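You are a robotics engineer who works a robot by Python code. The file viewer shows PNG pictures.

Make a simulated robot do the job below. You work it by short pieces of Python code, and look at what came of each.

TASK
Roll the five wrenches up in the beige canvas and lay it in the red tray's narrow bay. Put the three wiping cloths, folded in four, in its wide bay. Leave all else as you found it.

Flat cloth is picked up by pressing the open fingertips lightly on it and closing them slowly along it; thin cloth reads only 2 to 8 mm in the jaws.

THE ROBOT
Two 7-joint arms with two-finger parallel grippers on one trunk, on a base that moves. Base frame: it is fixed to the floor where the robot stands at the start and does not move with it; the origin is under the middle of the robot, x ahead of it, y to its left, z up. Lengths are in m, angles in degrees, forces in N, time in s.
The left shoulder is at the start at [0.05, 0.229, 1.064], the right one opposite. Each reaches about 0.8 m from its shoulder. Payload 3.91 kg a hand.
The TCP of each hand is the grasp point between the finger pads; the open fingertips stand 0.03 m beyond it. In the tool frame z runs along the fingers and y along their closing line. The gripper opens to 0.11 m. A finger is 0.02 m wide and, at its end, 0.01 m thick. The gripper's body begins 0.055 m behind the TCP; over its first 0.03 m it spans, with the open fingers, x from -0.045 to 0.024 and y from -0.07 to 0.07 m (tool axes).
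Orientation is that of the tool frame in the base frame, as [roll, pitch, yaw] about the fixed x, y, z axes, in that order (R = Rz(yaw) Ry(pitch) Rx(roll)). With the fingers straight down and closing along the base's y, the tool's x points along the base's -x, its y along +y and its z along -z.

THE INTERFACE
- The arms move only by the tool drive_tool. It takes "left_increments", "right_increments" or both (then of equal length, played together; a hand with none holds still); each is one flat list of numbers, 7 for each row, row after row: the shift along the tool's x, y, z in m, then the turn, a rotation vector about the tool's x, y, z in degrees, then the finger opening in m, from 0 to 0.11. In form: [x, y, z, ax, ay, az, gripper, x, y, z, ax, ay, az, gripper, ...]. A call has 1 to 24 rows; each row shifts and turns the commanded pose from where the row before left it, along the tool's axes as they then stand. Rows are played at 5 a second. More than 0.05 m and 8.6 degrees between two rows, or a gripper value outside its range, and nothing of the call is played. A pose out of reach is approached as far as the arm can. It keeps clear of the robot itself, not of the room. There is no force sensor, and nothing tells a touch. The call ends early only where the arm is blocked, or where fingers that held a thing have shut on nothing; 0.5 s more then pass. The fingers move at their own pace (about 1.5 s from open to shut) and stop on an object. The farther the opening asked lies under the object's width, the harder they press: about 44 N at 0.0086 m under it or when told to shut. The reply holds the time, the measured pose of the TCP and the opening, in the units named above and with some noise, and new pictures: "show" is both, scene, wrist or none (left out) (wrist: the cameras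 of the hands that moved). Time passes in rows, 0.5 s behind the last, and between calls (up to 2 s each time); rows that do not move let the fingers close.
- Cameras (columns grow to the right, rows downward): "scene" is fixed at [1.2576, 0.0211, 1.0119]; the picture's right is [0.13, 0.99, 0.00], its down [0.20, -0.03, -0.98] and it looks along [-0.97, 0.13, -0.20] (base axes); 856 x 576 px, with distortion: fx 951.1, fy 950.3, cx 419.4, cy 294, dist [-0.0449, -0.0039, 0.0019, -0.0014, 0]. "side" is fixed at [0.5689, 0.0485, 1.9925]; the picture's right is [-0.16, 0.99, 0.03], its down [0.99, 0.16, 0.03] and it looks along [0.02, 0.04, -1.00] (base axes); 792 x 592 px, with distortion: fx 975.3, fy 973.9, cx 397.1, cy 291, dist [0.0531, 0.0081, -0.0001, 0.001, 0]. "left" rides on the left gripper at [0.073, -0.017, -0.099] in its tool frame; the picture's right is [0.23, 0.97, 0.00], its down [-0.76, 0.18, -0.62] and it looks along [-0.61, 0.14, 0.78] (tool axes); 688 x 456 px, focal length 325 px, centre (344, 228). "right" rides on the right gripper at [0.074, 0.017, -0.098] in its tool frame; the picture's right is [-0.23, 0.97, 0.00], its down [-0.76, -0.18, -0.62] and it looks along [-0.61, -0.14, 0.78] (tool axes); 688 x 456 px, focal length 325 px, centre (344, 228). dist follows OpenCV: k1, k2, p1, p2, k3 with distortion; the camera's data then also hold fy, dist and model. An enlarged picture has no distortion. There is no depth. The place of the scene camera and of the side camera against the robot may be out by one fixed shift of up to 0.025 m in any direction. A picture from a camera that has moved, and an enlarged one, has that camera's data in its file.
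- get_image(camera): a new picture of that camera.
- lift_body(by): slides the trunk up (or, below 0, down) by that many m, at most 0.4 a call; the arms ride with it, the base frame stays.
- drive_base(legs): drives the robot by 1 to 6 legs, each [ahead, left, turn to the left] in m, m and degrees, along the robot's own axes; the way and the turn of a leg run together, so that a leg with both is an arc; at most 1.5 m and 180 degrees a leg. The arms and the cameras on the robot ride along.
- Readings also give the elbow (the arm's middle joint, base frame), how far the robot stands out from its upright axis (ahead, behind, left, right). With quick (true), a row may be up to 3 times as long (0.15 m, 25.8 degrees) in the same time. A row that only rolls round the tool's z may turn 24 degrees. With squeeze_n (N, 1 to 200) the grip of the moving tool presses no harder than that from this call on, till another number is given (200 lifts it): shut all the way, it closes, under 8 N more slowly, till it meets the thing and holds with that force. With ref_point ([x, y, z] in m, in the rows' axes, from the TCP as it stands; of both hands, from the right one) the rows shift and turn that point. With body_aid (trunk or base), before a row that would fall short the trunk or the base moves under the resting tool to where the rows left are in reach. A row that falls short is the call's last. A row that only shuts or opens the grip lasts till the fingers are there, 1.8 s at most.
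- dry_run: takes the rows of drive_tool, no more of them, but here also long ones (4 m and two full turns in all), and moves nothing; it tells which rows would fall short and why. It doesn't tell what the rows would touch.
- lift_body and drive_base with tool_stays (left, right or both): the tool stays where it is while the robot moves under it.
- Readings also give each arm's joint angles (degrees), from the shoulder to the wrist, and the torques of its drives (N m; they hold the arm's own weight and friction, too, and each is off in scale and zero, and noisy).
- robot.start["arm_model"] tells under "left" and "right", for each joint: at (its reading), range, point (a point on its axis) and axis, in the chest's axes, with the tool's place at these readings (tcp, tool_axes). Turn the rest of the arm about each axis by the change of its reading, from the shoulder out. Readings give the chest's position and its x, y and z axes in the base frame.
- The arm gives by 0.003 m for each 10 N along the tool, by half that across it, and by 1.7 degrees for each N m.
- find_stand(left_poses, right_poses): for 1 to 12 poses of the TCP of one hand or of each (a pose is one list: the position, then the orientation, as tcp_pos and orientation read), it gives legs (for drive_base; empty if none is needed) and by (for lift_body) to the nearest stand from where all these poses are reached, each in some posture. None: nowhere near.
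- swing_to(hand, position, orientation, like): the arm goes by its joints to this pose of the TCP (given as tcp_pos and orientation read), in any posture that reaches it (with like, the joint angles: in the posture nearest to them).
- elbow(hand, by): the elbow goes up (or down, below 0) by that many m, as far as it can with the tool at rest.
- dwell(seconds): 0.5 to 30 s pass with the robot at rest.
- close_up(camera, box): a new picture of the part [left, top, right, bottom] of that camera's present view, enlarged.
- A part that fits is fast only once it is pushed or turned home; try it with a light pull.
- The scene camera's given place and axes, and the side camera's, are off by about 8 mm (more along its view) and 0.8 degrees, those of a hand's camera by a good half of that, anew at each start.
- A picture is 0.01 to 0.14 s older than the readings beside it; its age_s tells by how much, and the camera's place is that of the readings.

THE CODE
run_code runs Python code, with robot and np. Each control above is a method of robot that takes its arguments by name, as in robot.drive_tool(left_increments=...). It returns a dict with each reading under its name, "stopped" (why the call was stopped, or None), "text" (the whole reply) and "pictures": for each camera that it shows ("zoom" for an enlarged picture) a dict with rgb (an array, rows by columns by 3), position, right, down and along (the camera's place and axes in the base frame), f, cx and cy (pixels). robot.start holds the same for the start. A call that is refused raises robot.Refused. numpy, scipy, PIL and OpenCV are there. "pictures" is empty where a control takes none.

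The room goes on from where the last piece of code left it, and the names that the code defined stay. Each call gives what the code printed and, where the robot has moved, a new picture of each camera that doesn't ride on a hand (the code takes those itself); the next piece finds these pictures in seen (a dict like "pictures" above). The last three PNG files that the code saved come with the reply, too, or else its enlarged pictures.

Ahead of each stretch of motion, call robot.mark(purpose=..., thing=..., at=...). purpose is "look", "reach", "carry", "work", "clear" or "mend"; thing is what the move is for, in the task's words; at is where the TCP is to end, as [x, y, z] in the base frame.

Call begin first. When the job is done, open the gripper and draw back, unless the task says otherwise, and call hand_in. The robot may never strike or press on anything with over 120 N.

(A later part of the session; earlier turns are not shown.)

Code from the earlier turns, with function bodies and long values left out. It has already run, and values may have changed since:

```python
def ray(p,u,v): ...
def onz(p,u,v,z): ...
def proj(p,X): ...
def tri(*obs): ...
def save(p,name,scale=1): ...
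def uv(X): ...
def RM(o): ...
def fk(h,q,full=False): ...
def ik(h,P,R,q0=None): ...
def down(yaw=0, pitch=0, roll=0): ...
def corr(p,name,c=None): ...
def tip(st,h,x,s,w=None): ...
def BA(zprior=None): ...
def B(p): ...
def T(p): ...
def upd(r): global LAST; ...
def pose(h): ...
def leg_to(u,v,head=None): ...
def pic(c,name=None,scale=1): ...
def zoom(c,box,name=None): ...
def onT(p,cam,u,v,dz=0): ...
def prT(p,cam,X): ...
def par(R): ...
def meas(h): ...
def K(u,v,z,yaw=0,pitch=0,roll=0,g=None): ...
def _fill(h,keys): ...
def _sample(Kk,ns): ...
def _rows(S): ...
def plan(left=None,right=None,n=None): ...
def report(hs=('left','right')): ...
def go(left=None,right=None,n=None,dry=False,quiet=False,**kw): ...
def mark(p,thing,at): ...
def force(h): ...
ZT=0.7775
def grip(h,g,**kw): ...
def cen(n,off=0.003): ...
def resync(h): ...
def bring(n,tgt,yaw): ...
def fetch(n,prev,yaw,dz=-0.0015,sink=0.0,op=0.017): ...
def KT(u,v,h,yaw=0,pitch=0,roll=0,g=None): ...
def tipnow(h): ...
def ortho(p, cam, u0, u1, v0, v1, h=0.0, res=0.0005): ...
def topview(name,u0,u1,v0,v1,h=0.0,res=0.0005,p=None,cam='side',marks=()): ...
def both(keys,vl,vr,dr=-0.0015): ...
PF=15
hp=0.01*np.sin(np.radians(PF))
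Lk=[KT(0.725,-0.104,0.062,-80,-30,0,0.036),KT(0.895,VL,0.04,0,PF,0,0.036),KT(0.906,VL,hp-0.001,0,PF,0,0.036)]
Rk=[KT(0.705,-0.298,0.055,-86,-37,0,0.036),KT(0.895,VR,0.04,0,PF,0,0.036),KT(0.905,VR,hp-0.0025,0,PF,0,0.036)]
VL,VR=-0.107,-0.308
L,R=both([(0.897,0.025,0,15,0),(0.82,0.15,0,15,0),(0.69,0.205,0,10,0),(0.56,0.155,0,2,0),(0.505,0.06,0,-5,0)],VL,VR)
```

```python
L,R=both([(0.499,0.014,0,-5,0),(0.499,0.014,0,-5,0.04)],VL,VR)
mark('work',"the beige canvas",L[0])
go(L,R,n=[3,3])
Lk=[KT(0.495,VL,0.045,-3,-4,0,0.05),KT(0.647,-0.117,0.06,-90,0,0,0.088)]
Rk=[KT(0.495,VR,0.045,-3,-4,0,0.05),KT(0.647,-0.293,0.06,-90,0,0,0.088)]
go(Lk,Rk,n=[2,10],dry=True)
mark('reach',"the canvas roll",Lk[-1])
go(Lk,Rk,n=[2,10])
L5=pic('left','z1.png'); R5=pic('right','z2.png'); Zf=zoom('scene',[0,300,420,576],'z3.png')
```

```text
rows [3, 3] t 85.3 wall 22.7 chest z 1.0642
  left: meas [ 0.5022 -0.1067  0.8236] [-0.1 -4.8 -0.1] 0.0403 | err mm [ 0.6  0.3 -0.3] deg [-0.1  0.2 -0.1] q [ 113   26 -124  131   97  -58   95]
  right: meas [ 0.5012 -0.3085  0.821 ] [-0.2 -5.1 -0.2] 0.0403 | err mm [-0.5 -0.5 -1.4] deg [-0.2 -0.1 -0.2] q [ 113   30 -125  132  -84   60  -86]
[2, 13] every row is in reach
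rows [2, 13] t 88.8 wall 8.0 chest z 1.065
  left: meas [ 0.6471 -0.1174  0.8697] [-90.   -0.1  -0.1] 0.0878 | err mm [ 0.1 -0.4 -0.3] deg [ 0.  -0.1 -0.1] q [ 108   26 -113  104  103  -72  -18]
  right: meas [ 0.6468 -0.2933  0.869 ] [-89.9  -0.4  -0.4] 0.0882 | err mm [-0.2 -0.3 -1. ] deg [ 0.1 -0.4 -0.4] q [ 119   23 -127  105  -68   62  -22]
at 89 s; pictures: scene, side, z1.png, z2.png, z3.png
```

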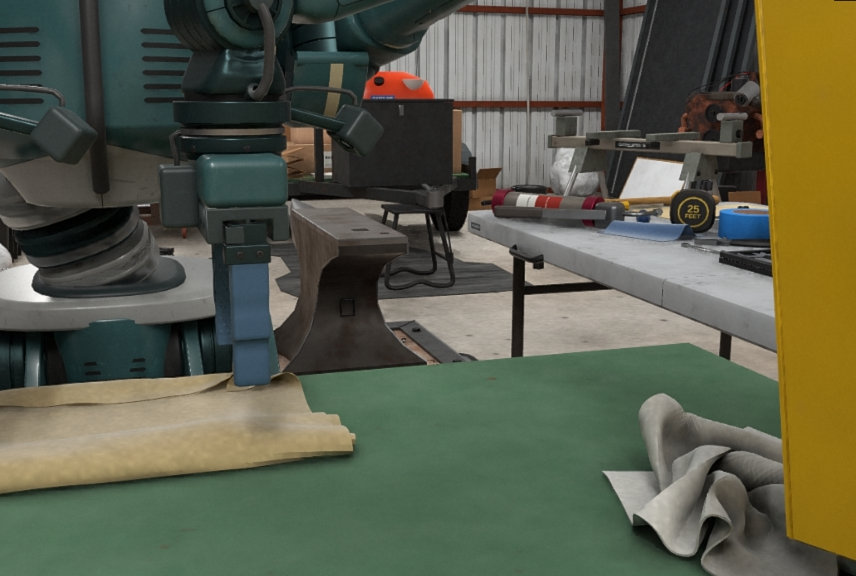

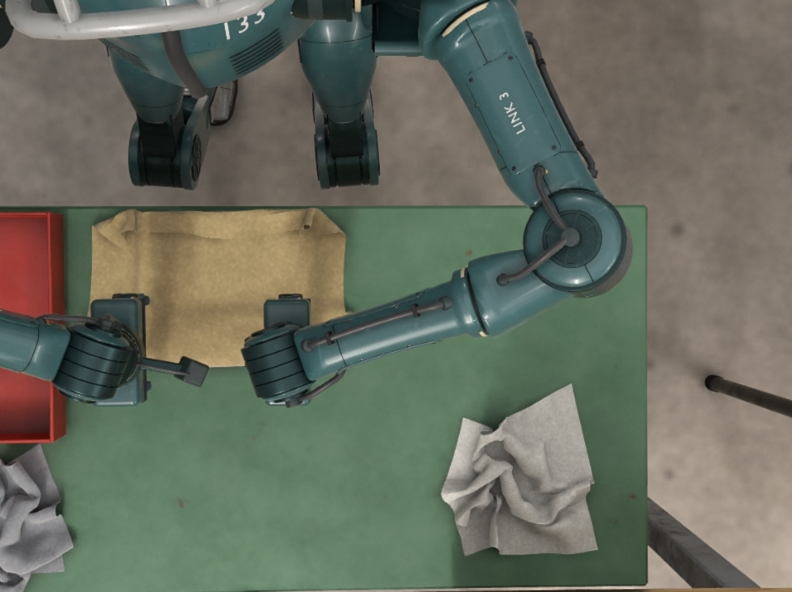

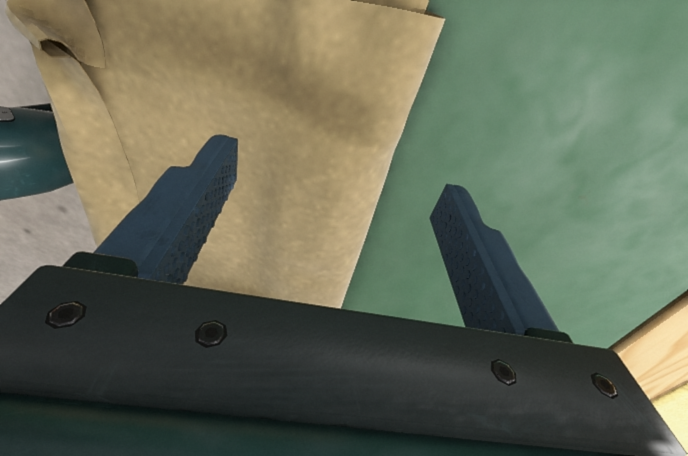

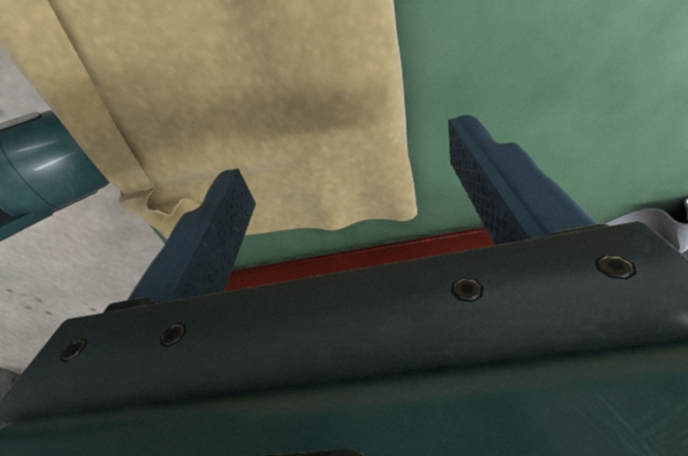

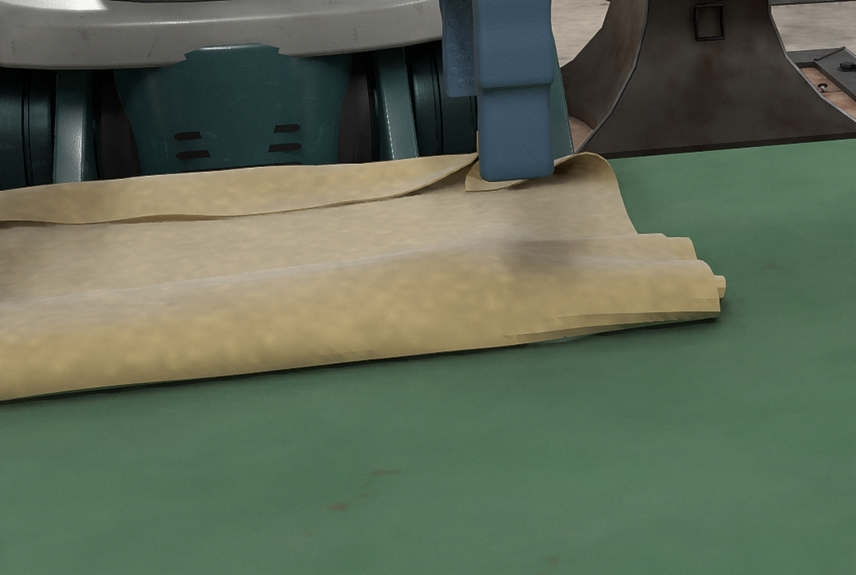

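```python
VL,VR=-0.117,-0.293
L,R=both([(0.6485,0.0015,-90,0,0.088)],VL,VR,dr=-0.0012)
mark('reach',"the canvas roll",L[-1])
go(L,R,n=[5])
L,R=both([(0.6485,0.0015,-90,0,0.06),(0.6485,0.0015,-90,0,0.0)],VL,VR,dr=-0.0012)
go(L,R,n=[4,1],squeeze_n=16)
L5=pic('left','z1.png'); R5=pic('right','z2.png'); Zf=zoom('scene',[0,300,420,576],'z3.png')
```

```text
rows [5] t 90.2 wall 5.4 chest z 1.064
  left: meas [ 0.6489 -0.1167  0.8108] [-89.9  -0.1  -0.1] 0.0878 | err mm [ 0.4  0.3 -0.7] deg [ 0.1 -0.1 -0.1] q [ 102   25 -116  102   97  -67  -16]
  right: meas [ 0.648  -0.2939  0.8091] [-89.8  -0.3  -0.4] 0.0882 | err mm [-0.5 -0.9 -1.2] deg [ 0.2 -0.3 -0.4] q [ 111   22 -128  103  -75   58  -19]
rows [4, 1] t 94.5 wall 50.1 chest z 1.0645
  left: meas [ 0.6483 -0.1188  0.8119] [-90.4  -0.   -0.6] 0.0536 | err mm [-0.2 -1.8  0.4] deg [-0.4 -0.  -0.6] q [ 102   25 -117  103   97  -66  -17]
  right: meas [ 0.6472 -0.2913  0.8095] [-89.5  -0.1   0.3] 0.0514 | err mm [-1.3  1.7 -0.8] deg [ 0.5 -0.1  0.3] q [ 111   22 -128  104  -76   57  -19]
at 95 s; pictures: scene, side, z1.png, z2.png, z3.png
```

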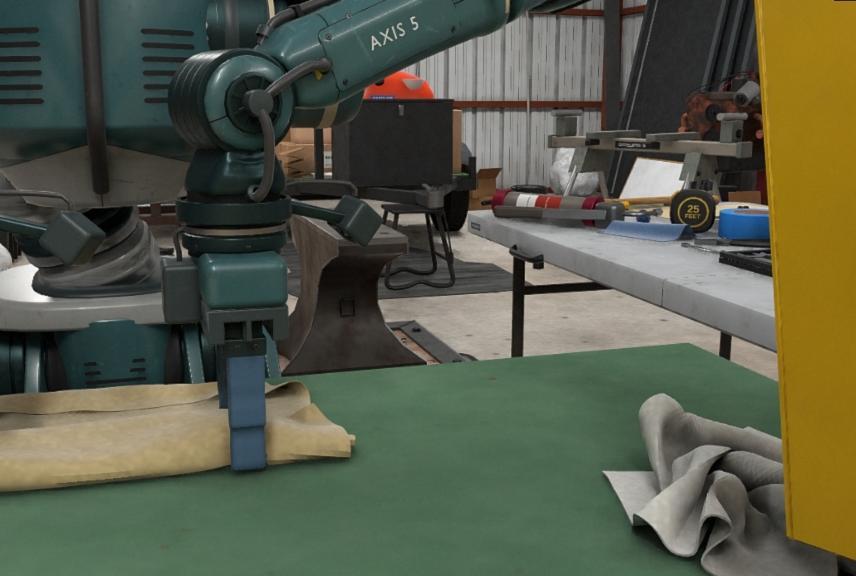

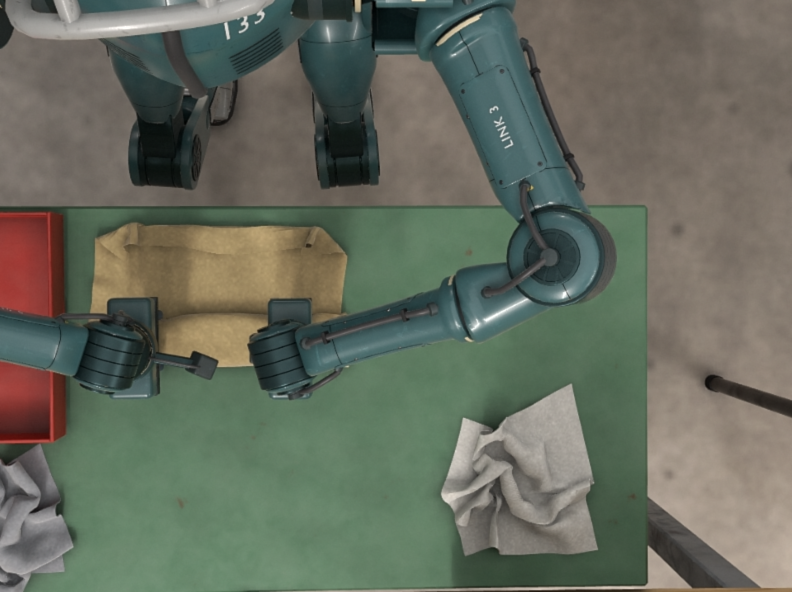

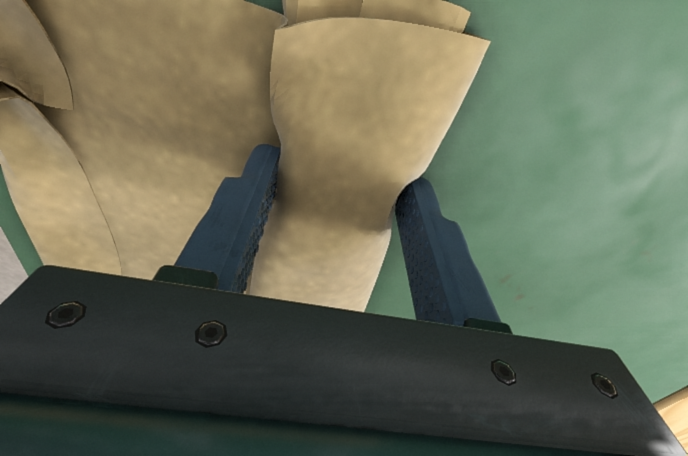

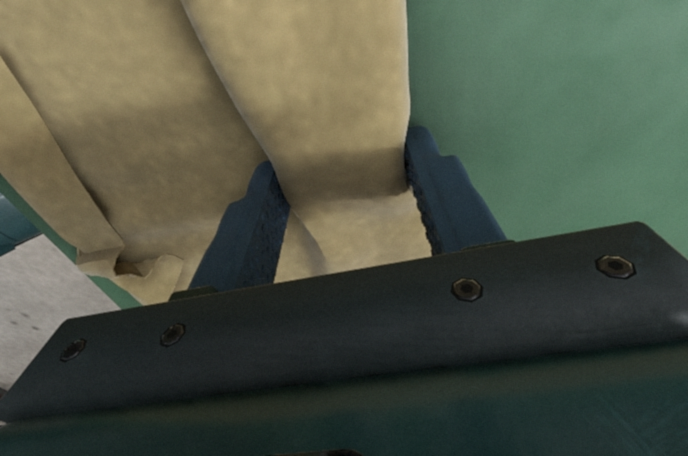

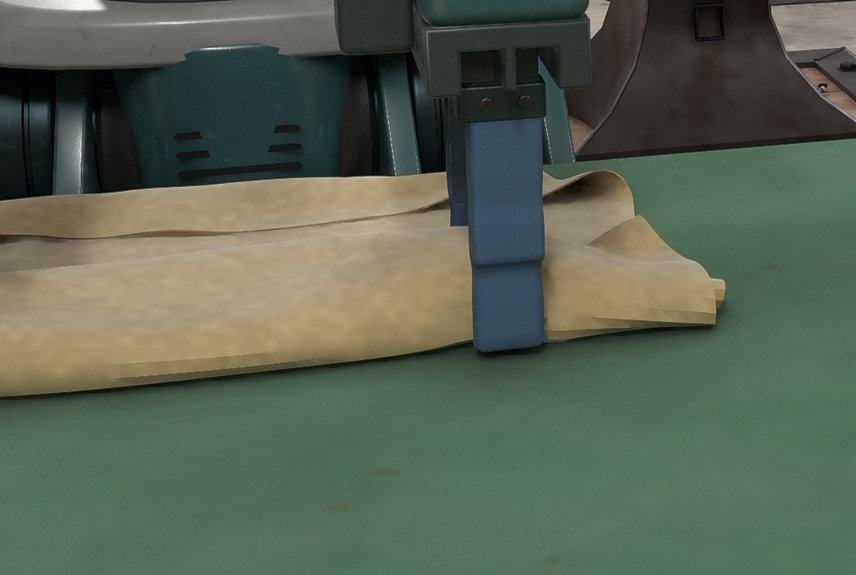

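```python
L,R=both([(0.649,0.012,-90,0,0),(0.665,0.06,-90,0,0)],VL-0.001,VR+0.001,dr=-0.0012)
mark('work',"the canvas roll",KT(0.78,VL,0.17))
go(L,R,n=[3,3])
L5=pic('left','z1.png'); R5=pic('right','z2.png'); Zf=zoom('scene',[0,250,420,530],'z3.png')
```

```text
rows [3, 3] t 97.0 wall 21.4 chest z 1.0645
  left: meas [ 0.6652 -0.1197  0.8687] [-90.3  -0.1  -0.4] 0.0528 | err mm [ 0.2 -1.7 -1.3] deg [-0.3 -0.1 -0.4] q [ 107   25 -112  100  103  -73  -21]
  right: meas [ 0.6647 -0.2916  0.867 ] [-89.7  -0.3  -0. ] 0.0508 | err mm [-0.3  0.4 -1.8] deg [ 0.3 -0.3 -0. ] q [ 115   23 -123  101  -69   65  -24]
at 97 s; pictures: scene, side, z1.png, z2.png, z3.png
```

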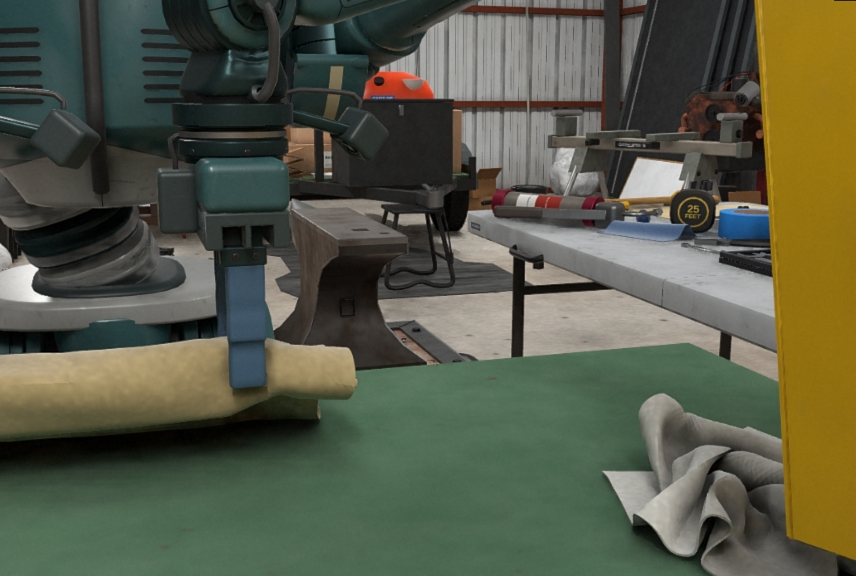

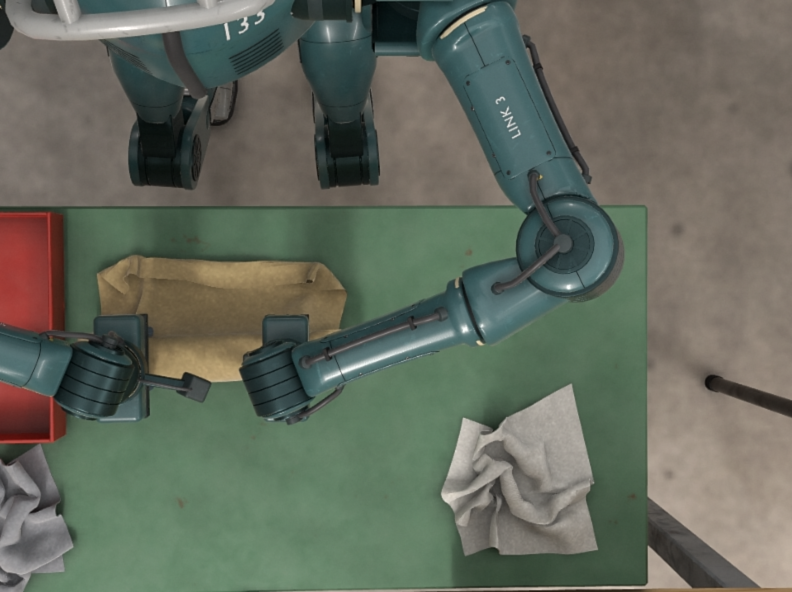

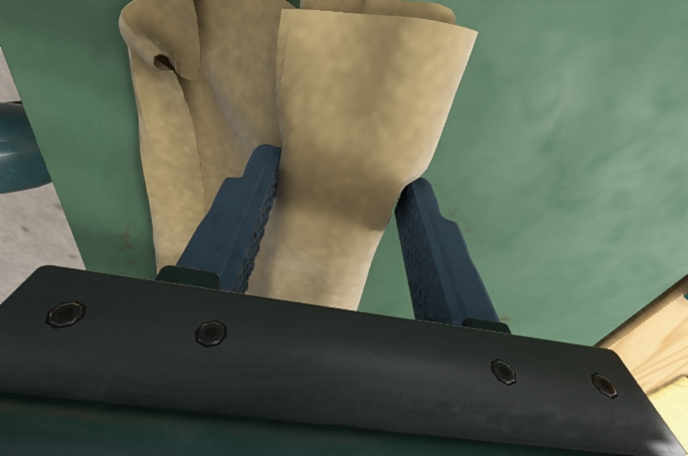

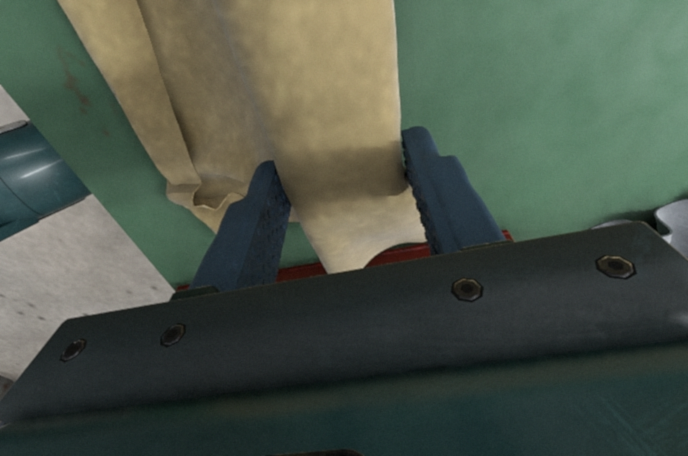

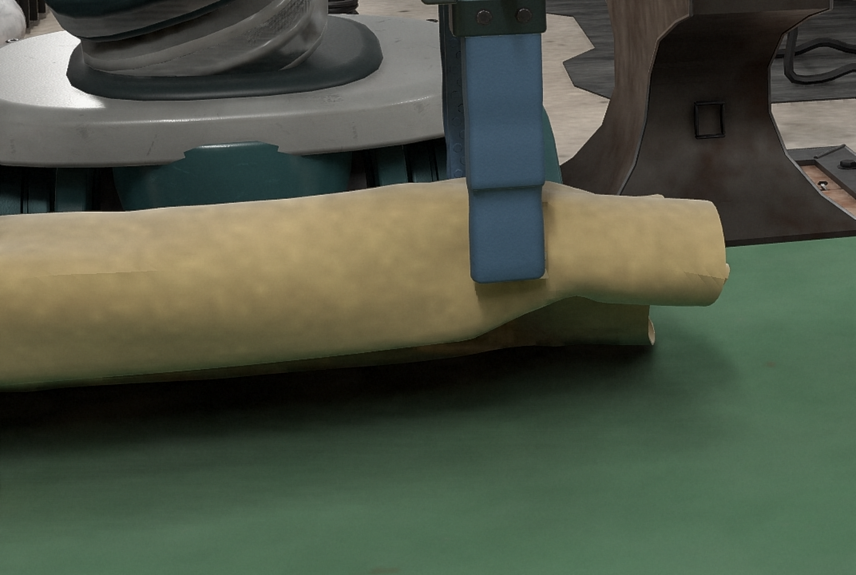

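```python
L,R=both([(0.79,0.175,-90,0,0)],VL-0.001,VR+0.001,dr=-0.0012)
go(L,R,n=[7],dry=True)
go(L,R,n=[7])
L5=pic('left','z1.png'); R5=pic('right','z2.png')
```

```text
[7] every row is in reach
rows [7] t 99.7 wall 44.2 chest z 1.0647
  left: meas [ 0.7905 -0.1194  0.983 ] [-90.5  -0.   -0.2] 0.0522 | err mm [ 0.5 -1.4 -2. ] deg [-0.5 -0.  -0.2] q [ 110   12 -106   58  113  -90  -47]
  right: meas [ 0.7899 -0.291   0.981 ] [-89.5  -0.3   0.2] 0.0504 | err mm [-0.1  1.  -2.8] deg [ 0.5 -0.3  0.2] q [ 114   12 -116   59  -59   86  -50]
at 100 s; pictures: scene, side, z1.png, z2.png
```

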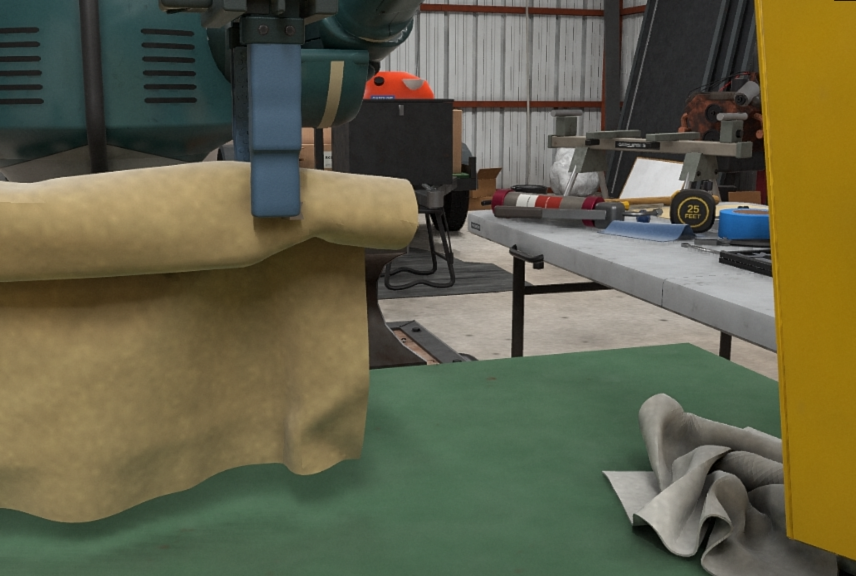

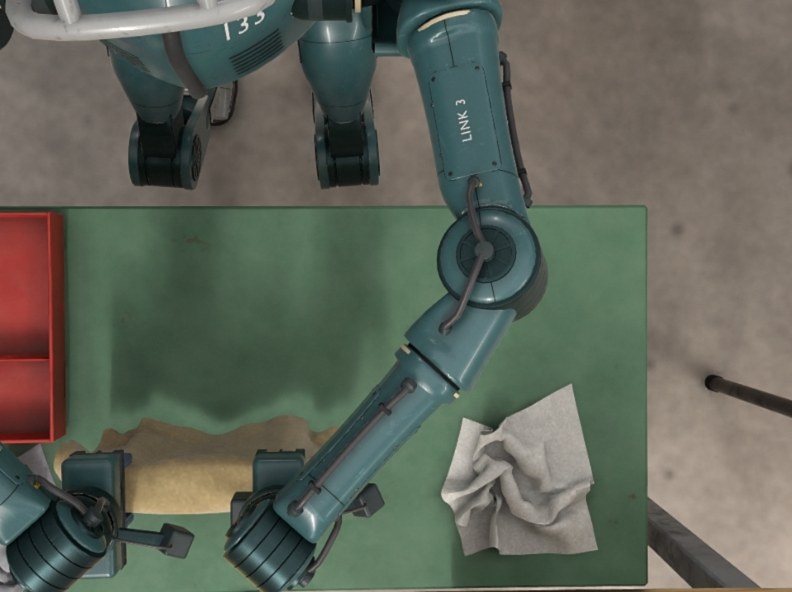

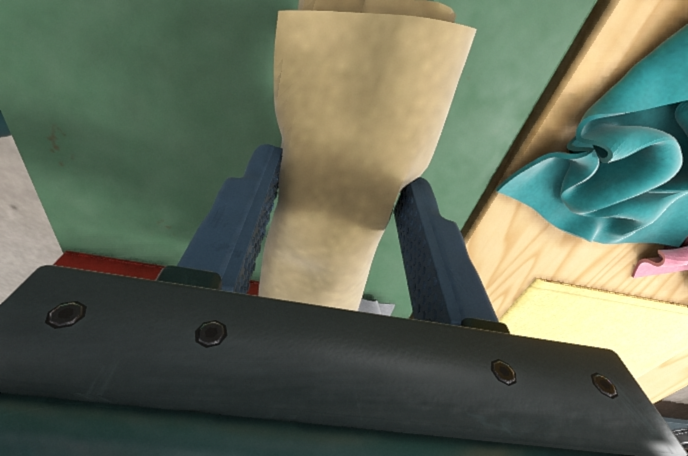

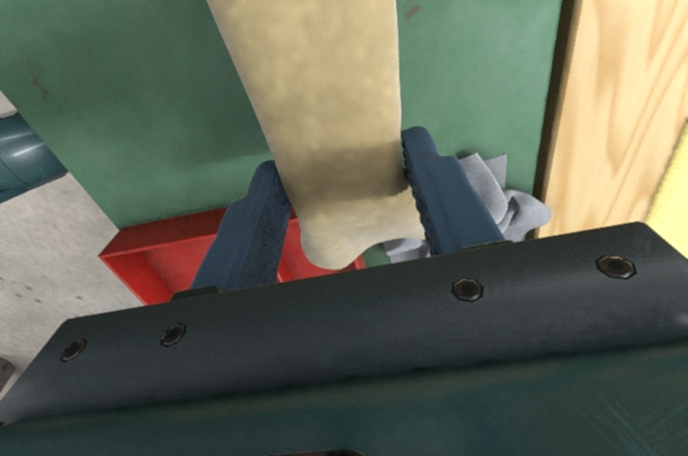

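```python
def onU(p,cam,px,py,u):
    o,d=ray(corr(p,cam),px,py); o,d=T(o),T(d); return o+d*(u-o[0])/d[0]-[0,0,ZT]
p=seen['scene']
for px,u in(((80,522),0.755),((250,465),0.745),((310,473),0.76),((360,458),0.755),((100,278),0.79)): print(onU(p,'scene',*px,u))
L,R=both([(0.782,0.146,-90,0,0),(0.745,0.128,-90,0,0),(0.615,0.02,-90,0,0),(0.608,0.006,-90,0,0)],VL-0.001,VR+0.001,dr=-0.0012)
mark('work',"the canvas roll",L[-1])
go(L,R,n=[2,2,8,3])
L5=pic('left','z1.png'); R5=pic('right','z2.png'); Zf=zoom('scene',[0,300,420,576],'z3.png')
```

```text
[ 0.755  -0.2126  0.0115]
[ 0.745  -0.1235  0.0289]
[ 0.76   -0.0933  0.0267]
[ 0.755  -0.0643  0.0301]
[ 0.79   -0.1936  0.1447]
rows [2, 2, 8, 3] t 103.6 wall 46.0 chest z 1.064
  left: meas [ 0.6091 -0.12    0.8172] [-90.7   0.4  -0.5] 0.0514 | err mm [ 1.1 -2.   1.2] deg [-0.7  0.4 -0.5] q [ 104   26 -117  112   95  -66   -9]
  right: meas [ 0.6084 -0.2907  0.8151] [-89.3   0.3   0.5] 0.0504 | err mm [0.4 1.3 0.3] deg [0.7 0.3 0.5] q [ 114   23 -129  113  -79   55  -12]
at 104 s; pictures: scene, side, z1.png, z2.png, z3.png
```

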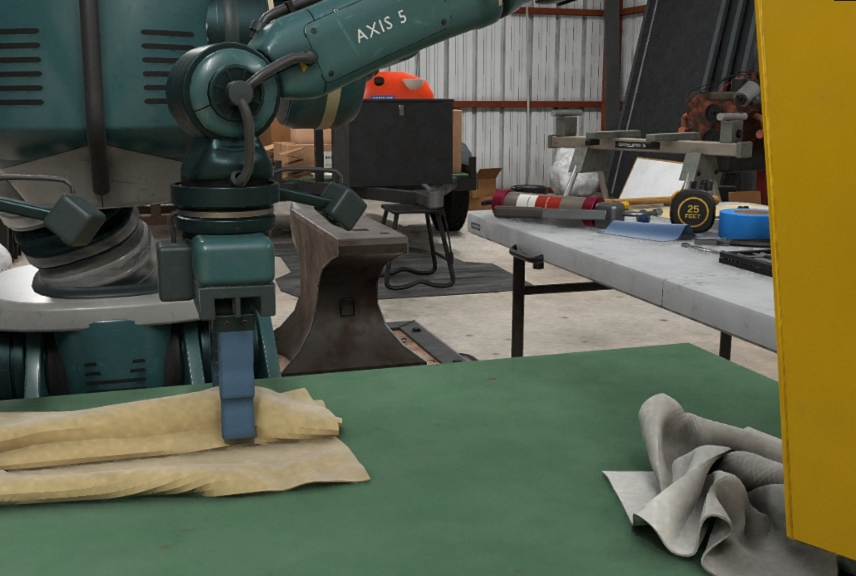

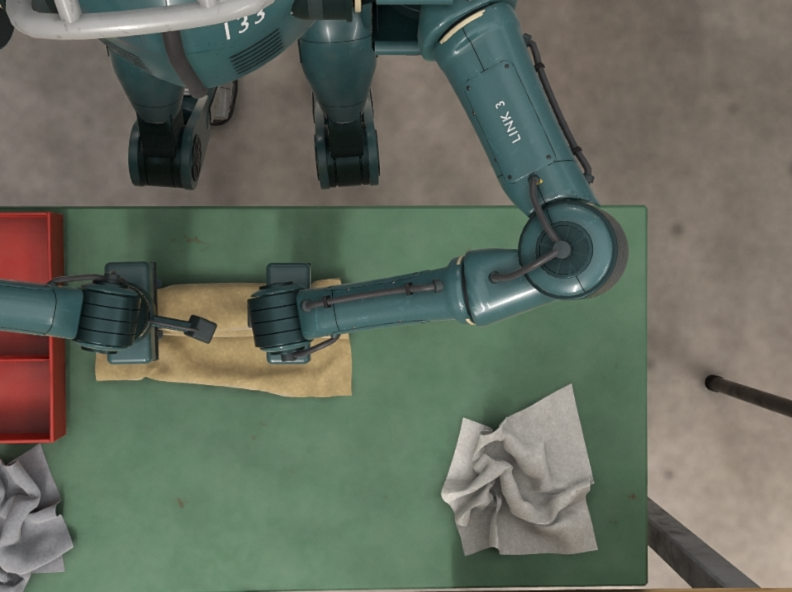

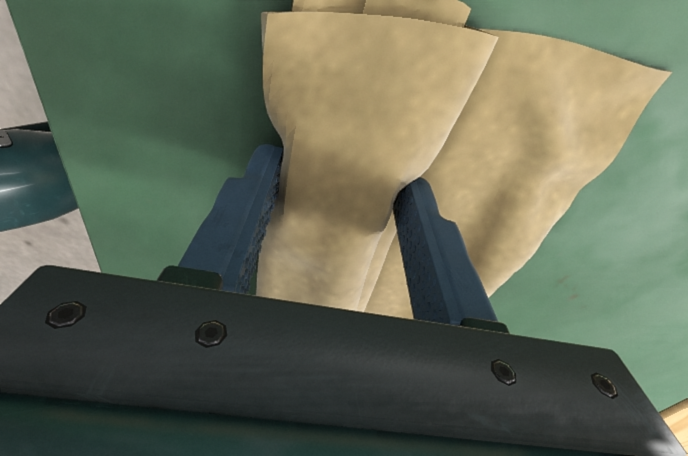

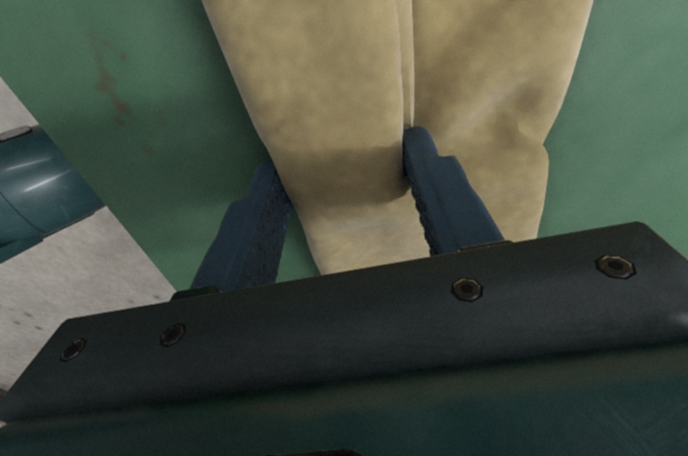

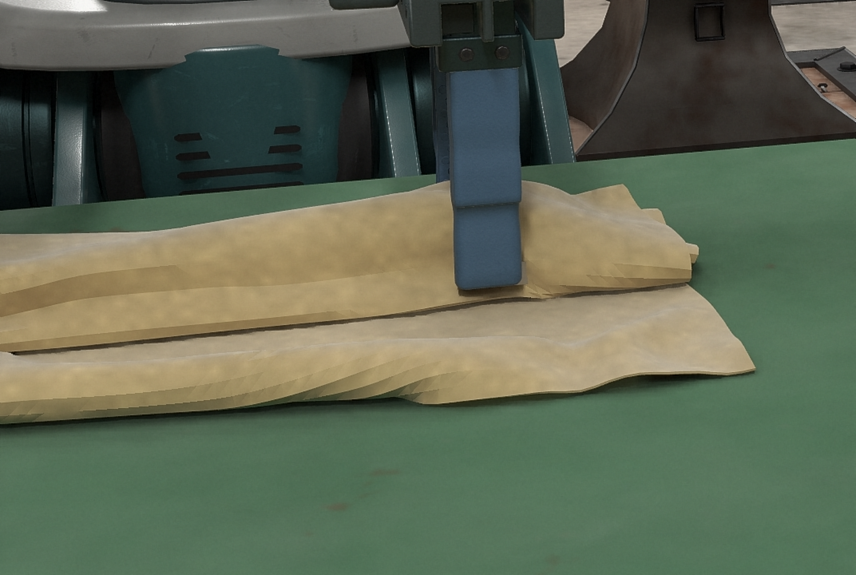

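```python
L,R=both([(0.608,0.006,-90,0,0.072),(0.612,0.055,-90,0,0.072),(0.69,0.045,-90,0,0.035)],VL-0.001,VR+0.001,dr=-0.0012)
L[-1][1]=-0.112; R[-1][1]=-0.296
mark('reach',"the beige canvas's loose end",L[-1])
go(L,R,n=[3,3,4])
L5=pic('left','z1.png'); R5=pic('right','z2.png'); topview('z3.png',0.54,0.78,-0.40,0.0,h=0.005,res=0.0004);
```

```text
rows [3, 3, 4] t 106.6 wall 22.8 chest z 1.0643
  left: meas [ 0.6898 -0.1121  0.8547] [-90.2   0.    0.1] 0.0536 | err mm [-0.2 -0.1 -0.3] deg [-0.2  0.   0.1] q [ 104   24 -113   94  103  -73  -25]
  right: meas [ 0.6897 -0.2972  0.8524] [-90.1  -0.3  -0.2] 0.0542 | err mm [-0.3 -1.2 -1.4] deg [-0.1 -0.3 -0.2] q [ 112   22 -124   95  -69   65  -28]
at 107 s; pictures: scene, side, z1.png, z2.png, z3.png
```

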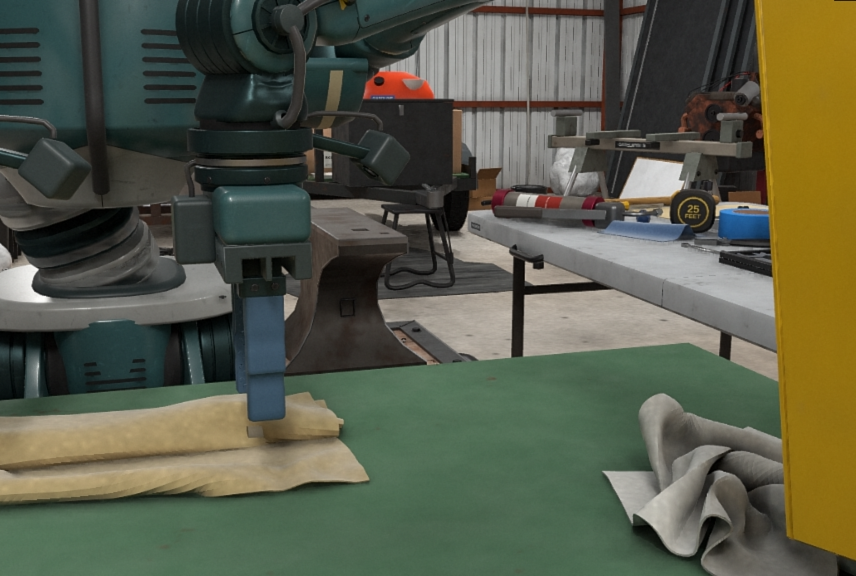

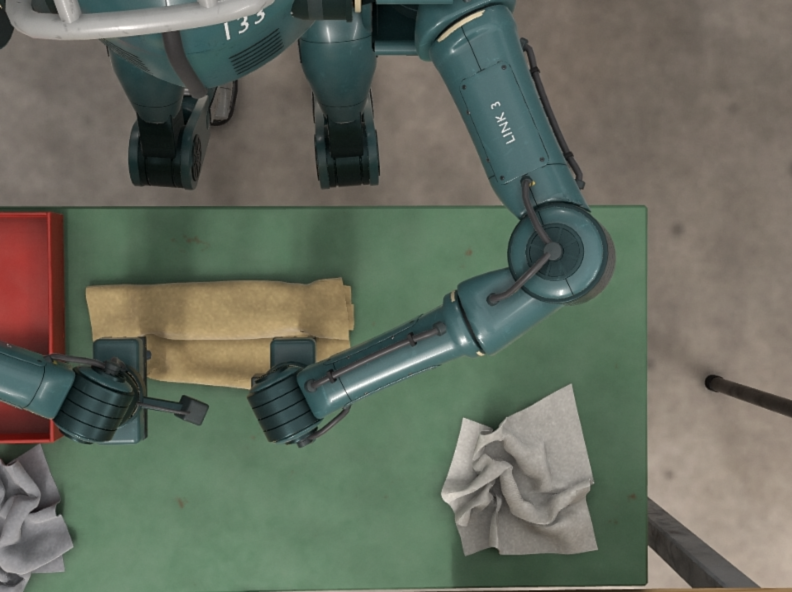

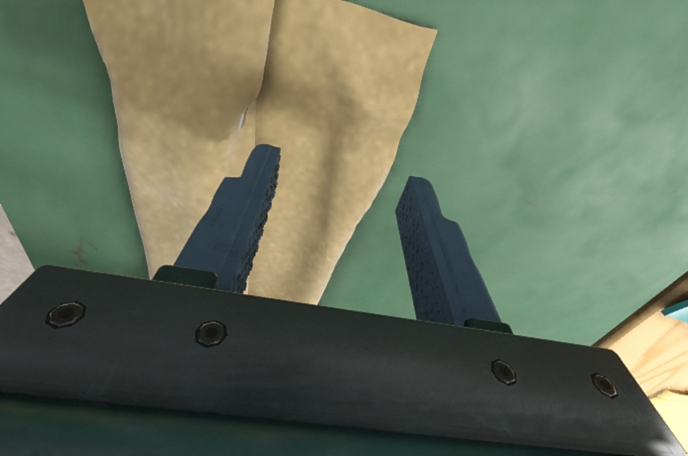

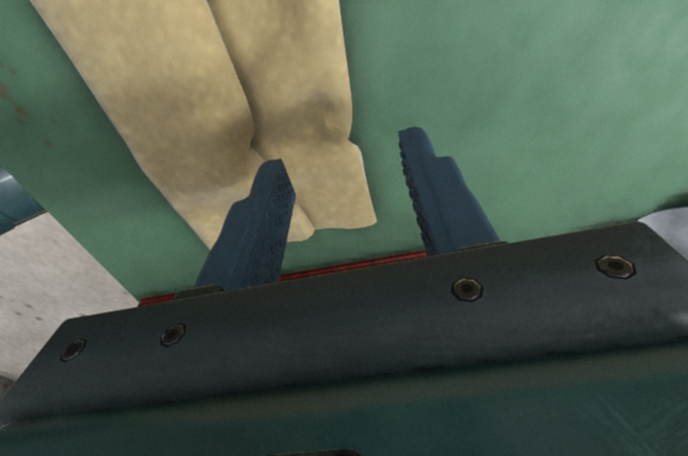

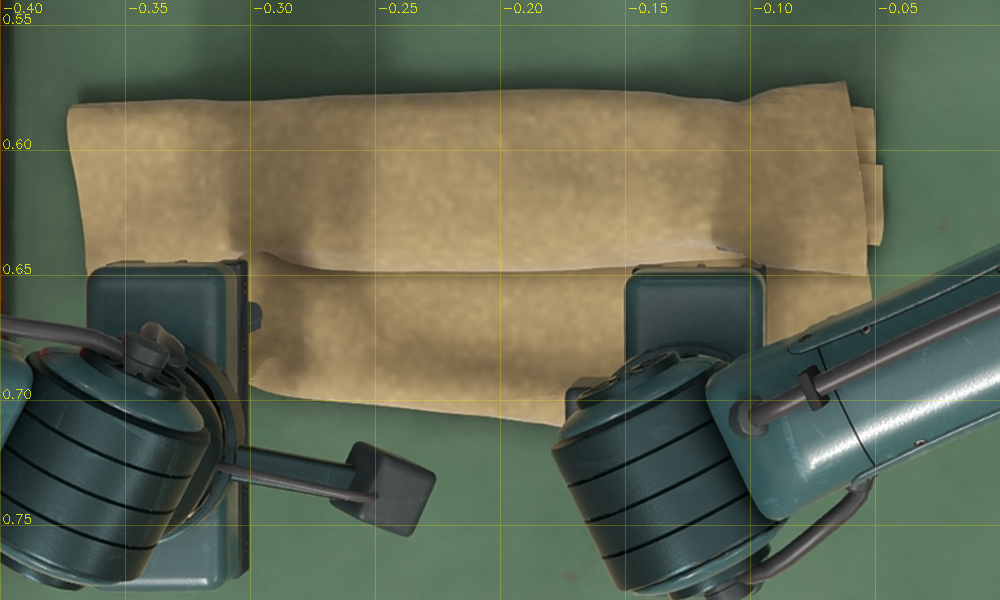

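```python
topview('z1.png',0.56,0.76,-0.20,0.0,h=0.003,res=0.00025,p=pic('left'),cam='left')
topview('z2.png',0.56,0.76,-0.42,-0.22,h=0.003,res=0.00025,p=pic('right'),cam='right')
Zf=zoom('scene',[0,360,390,540],'z3.png')
```

```text
at 108 s; pictures: z1.png, z2.png, z3.png
```

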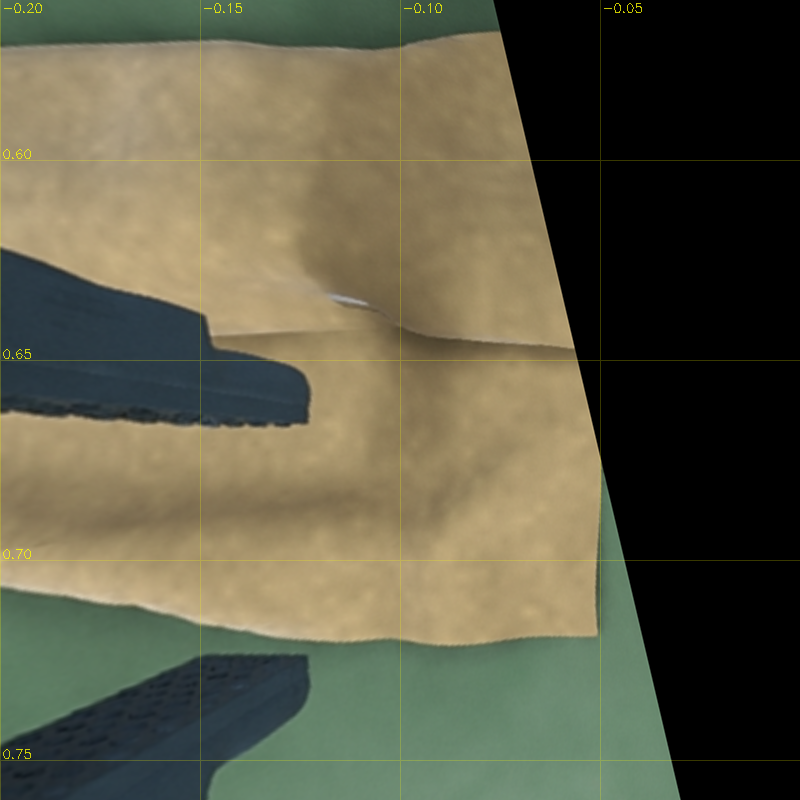

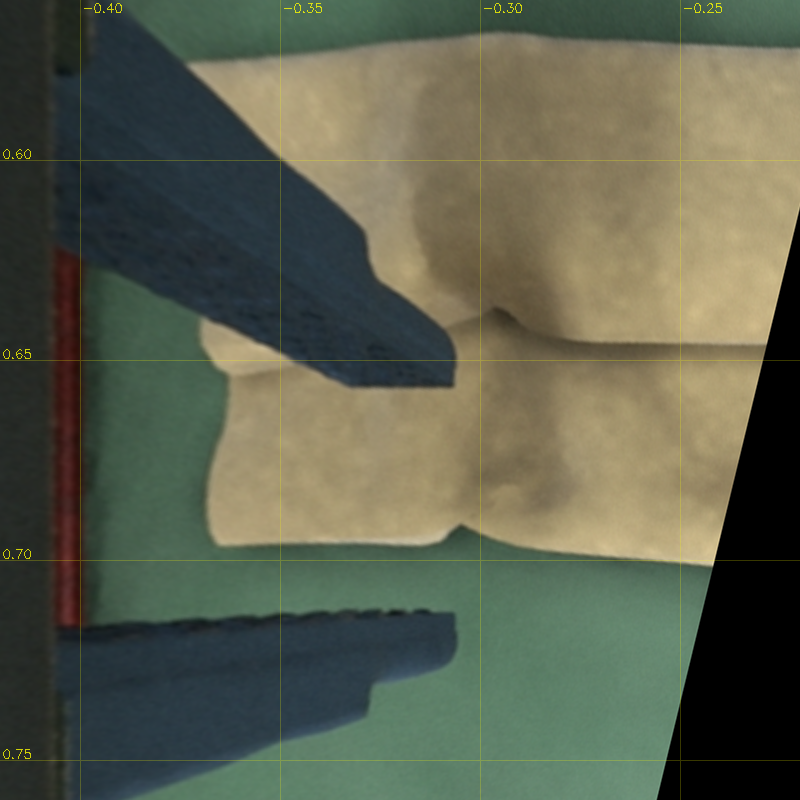

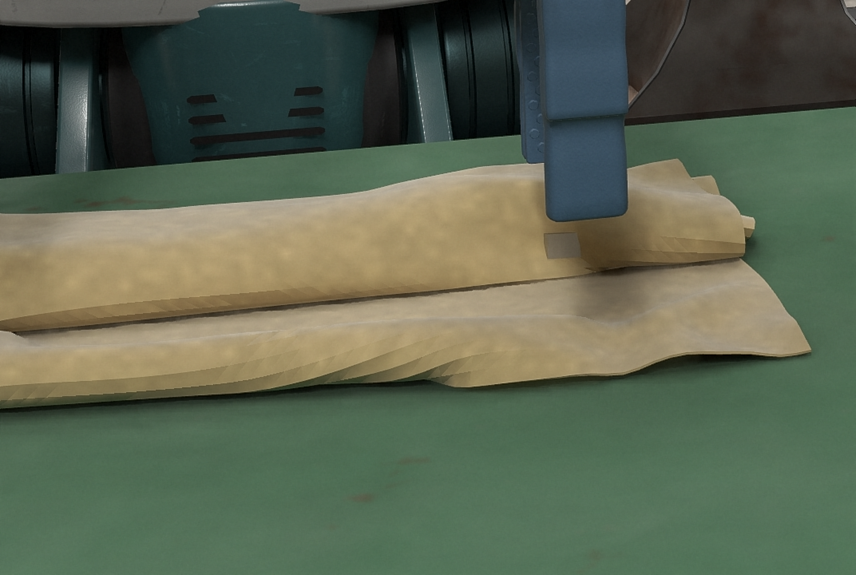

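```python
VL,VR=-0.105,-0.283
Lk=[KT(0.704,VL,0.015,-90,0,0,0.026),KT(0.704,VL,-0.001,-90,0,0,0.026)]
Rk=[KT(0.690,VR,0.015,-90,0,0,0.026),KT(0.690,VR,-0.0018,-90,0,0,0.026)]
mark('reach',"the beige canvas's loose end",Lk[-1])
go(Lk,Rk,n=[3,3],squeeze_n=20)
mark('work',"the beige canvas's loose end",KT(0.693,VL,-0.001))
go([KT(0.693,VL,-0.001,-90,0,0,0.0)],[KT(0.680,VR,-0.0018,-90,0,0,0.0)],n=[6])
L5=zoom('left',[170,30,520,262],'z1.png'); R5=zoom('right',[170,30,520,262],'z2.png');Zf=zoom('scene',[0,360,390,540],'z3.png')
```

```text
rows [3, 3] t 109.2 wall 7.4 chest z 1.0643
  left: meas [ 0.704  -0.105   0.8105] [-89.9   0.1   0. ] 0.0255 | err mm [-0.  -0.   1.5] deg [0.1 0.1 0. ] q [ 100   23 -116   90  100  -69  -28]
  right: meas [ 0.6891 -0.2834  0.8085] [-90.    0.2  -0.3] 0.0273 | err mm [-0.9 -0.4  0.3] deg [ 0.   0.2 -0.3] q [ 107   18 -126   93  -73   60  -25]
rows [6] t 110.8 wall 17.8 chest z 1.0641
  left: meas [ 0.6939 -0.1054  0.8106] [-89.8  -0.    0.1] 0.0018 | err mm [ 0.9 -0.4  1.6] deg [ 0.2 -0.   0.1] q [ 100   24 -116   92   99  -68  -26]
  right: meas [ 0.6798 -0.2831  0.8085] [-90.    0.3  -0.1] 0.0018 | err mm [-0.2 -0.1  0.3] deg [ 0.   0.3 -0.1] q [ 108   19 -126   95  -74   60  -24]
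at 111 s; pictures: scene, side, z1.png, z2.png, z3.png
```

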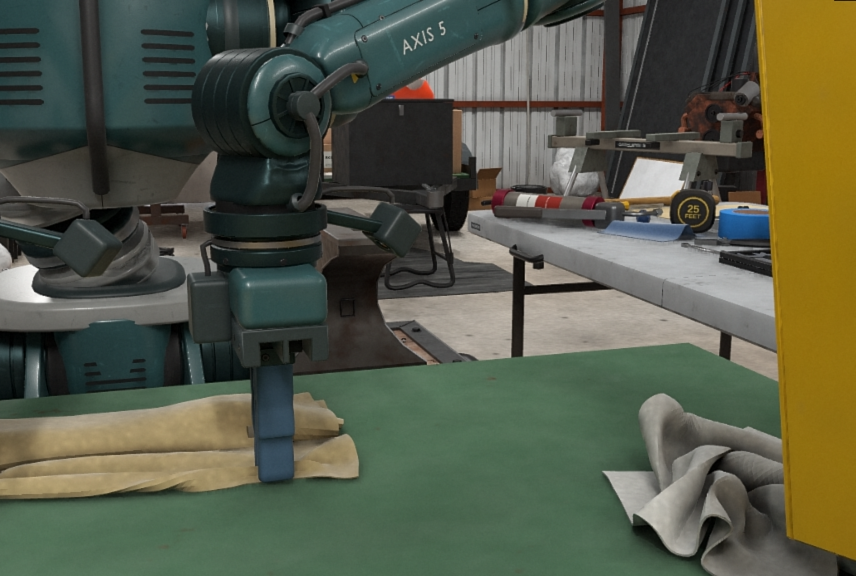

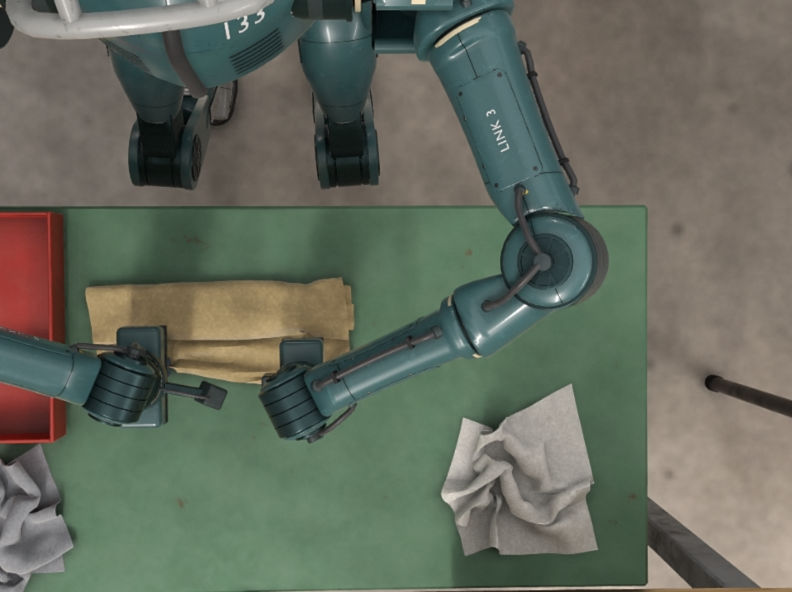

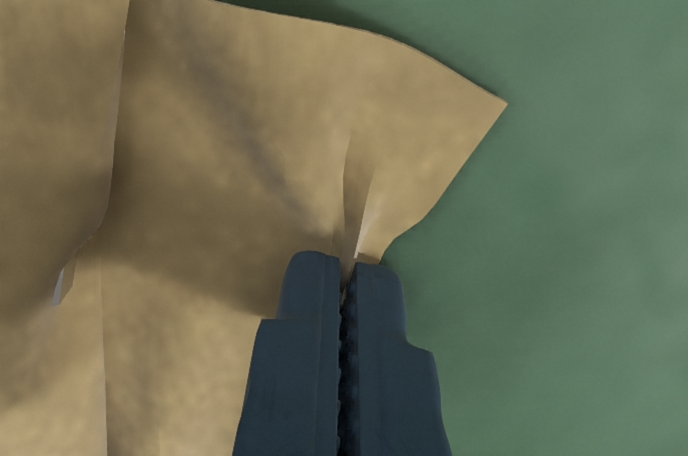

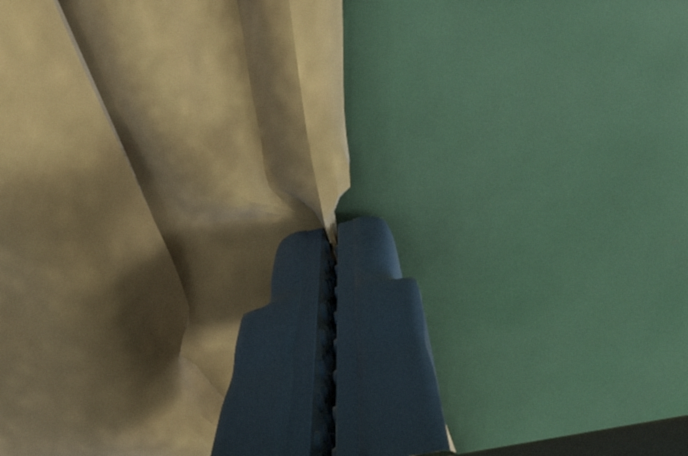

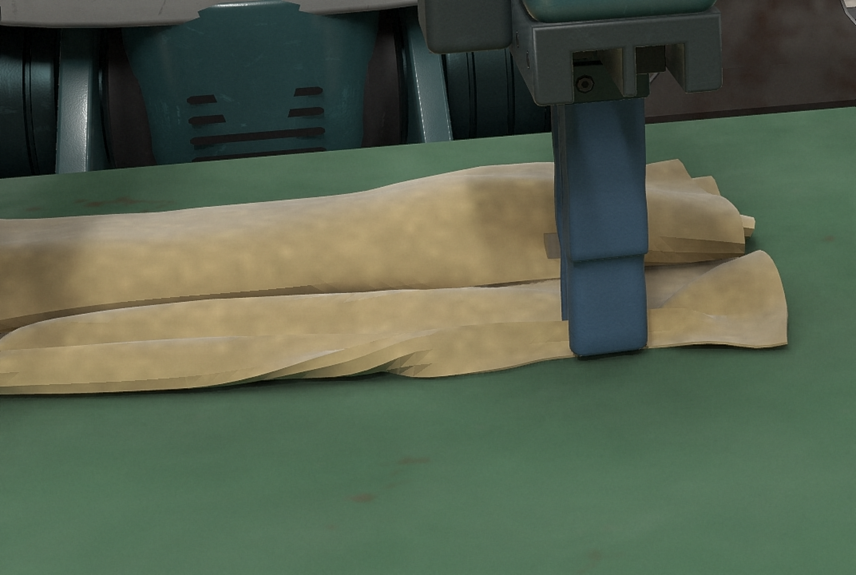

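```python
Lk=[KT(0.689,VL,0.018,-90,0,0,0),KT(0.666,VL,0.047,-90,6,0,0),KT(0.635,VL,0.054,-90,14,0,0),KT(0.603,VL,0.042,-90,22,0,0)]
Rk=[KT(0.677,VR,0.014,-90,0,0,0),KT(0.660,VR,0.036,-90,6,0,0),KT(0.636,VR,0.043,-90,14,0,0),KT(0.610,VR,0.036,-90,22,0,0)]
mark('work',"the beige canvas",Lk[-1])
go(Lk,Rk,n=[2,3,3,3])
L5=pic('left','z1.png'); R5=pic('right','z2.png');Zf=zoom('scene',[0,330,390,540],'z3.png')
```

```text
rows [2, 3, 3, 3] t 113.4 wall 31.1 chest z 1.0638
  left: meas [ 0.5913 -0.1047  0.8496] [-89.9  21.9   0. ] 0.0018 | err mm [-0.4  0.3 -0.2] deg [ 0.1 -0.1  0. ] q [ 112   29 -120  131   69  -67   16]
  right: meas [ 0.5982 -0.2835  0.8432] [-89.9  22.    0.1] 0.0018 | err mm [-0.5 -0.5 -0.6] deg [ 0.1 -0.   0.1] q [ 120   20 -129  129 -108   57   21]
at 113 s; pictures: scene, side, z1.png, z2.png, z3.png
```

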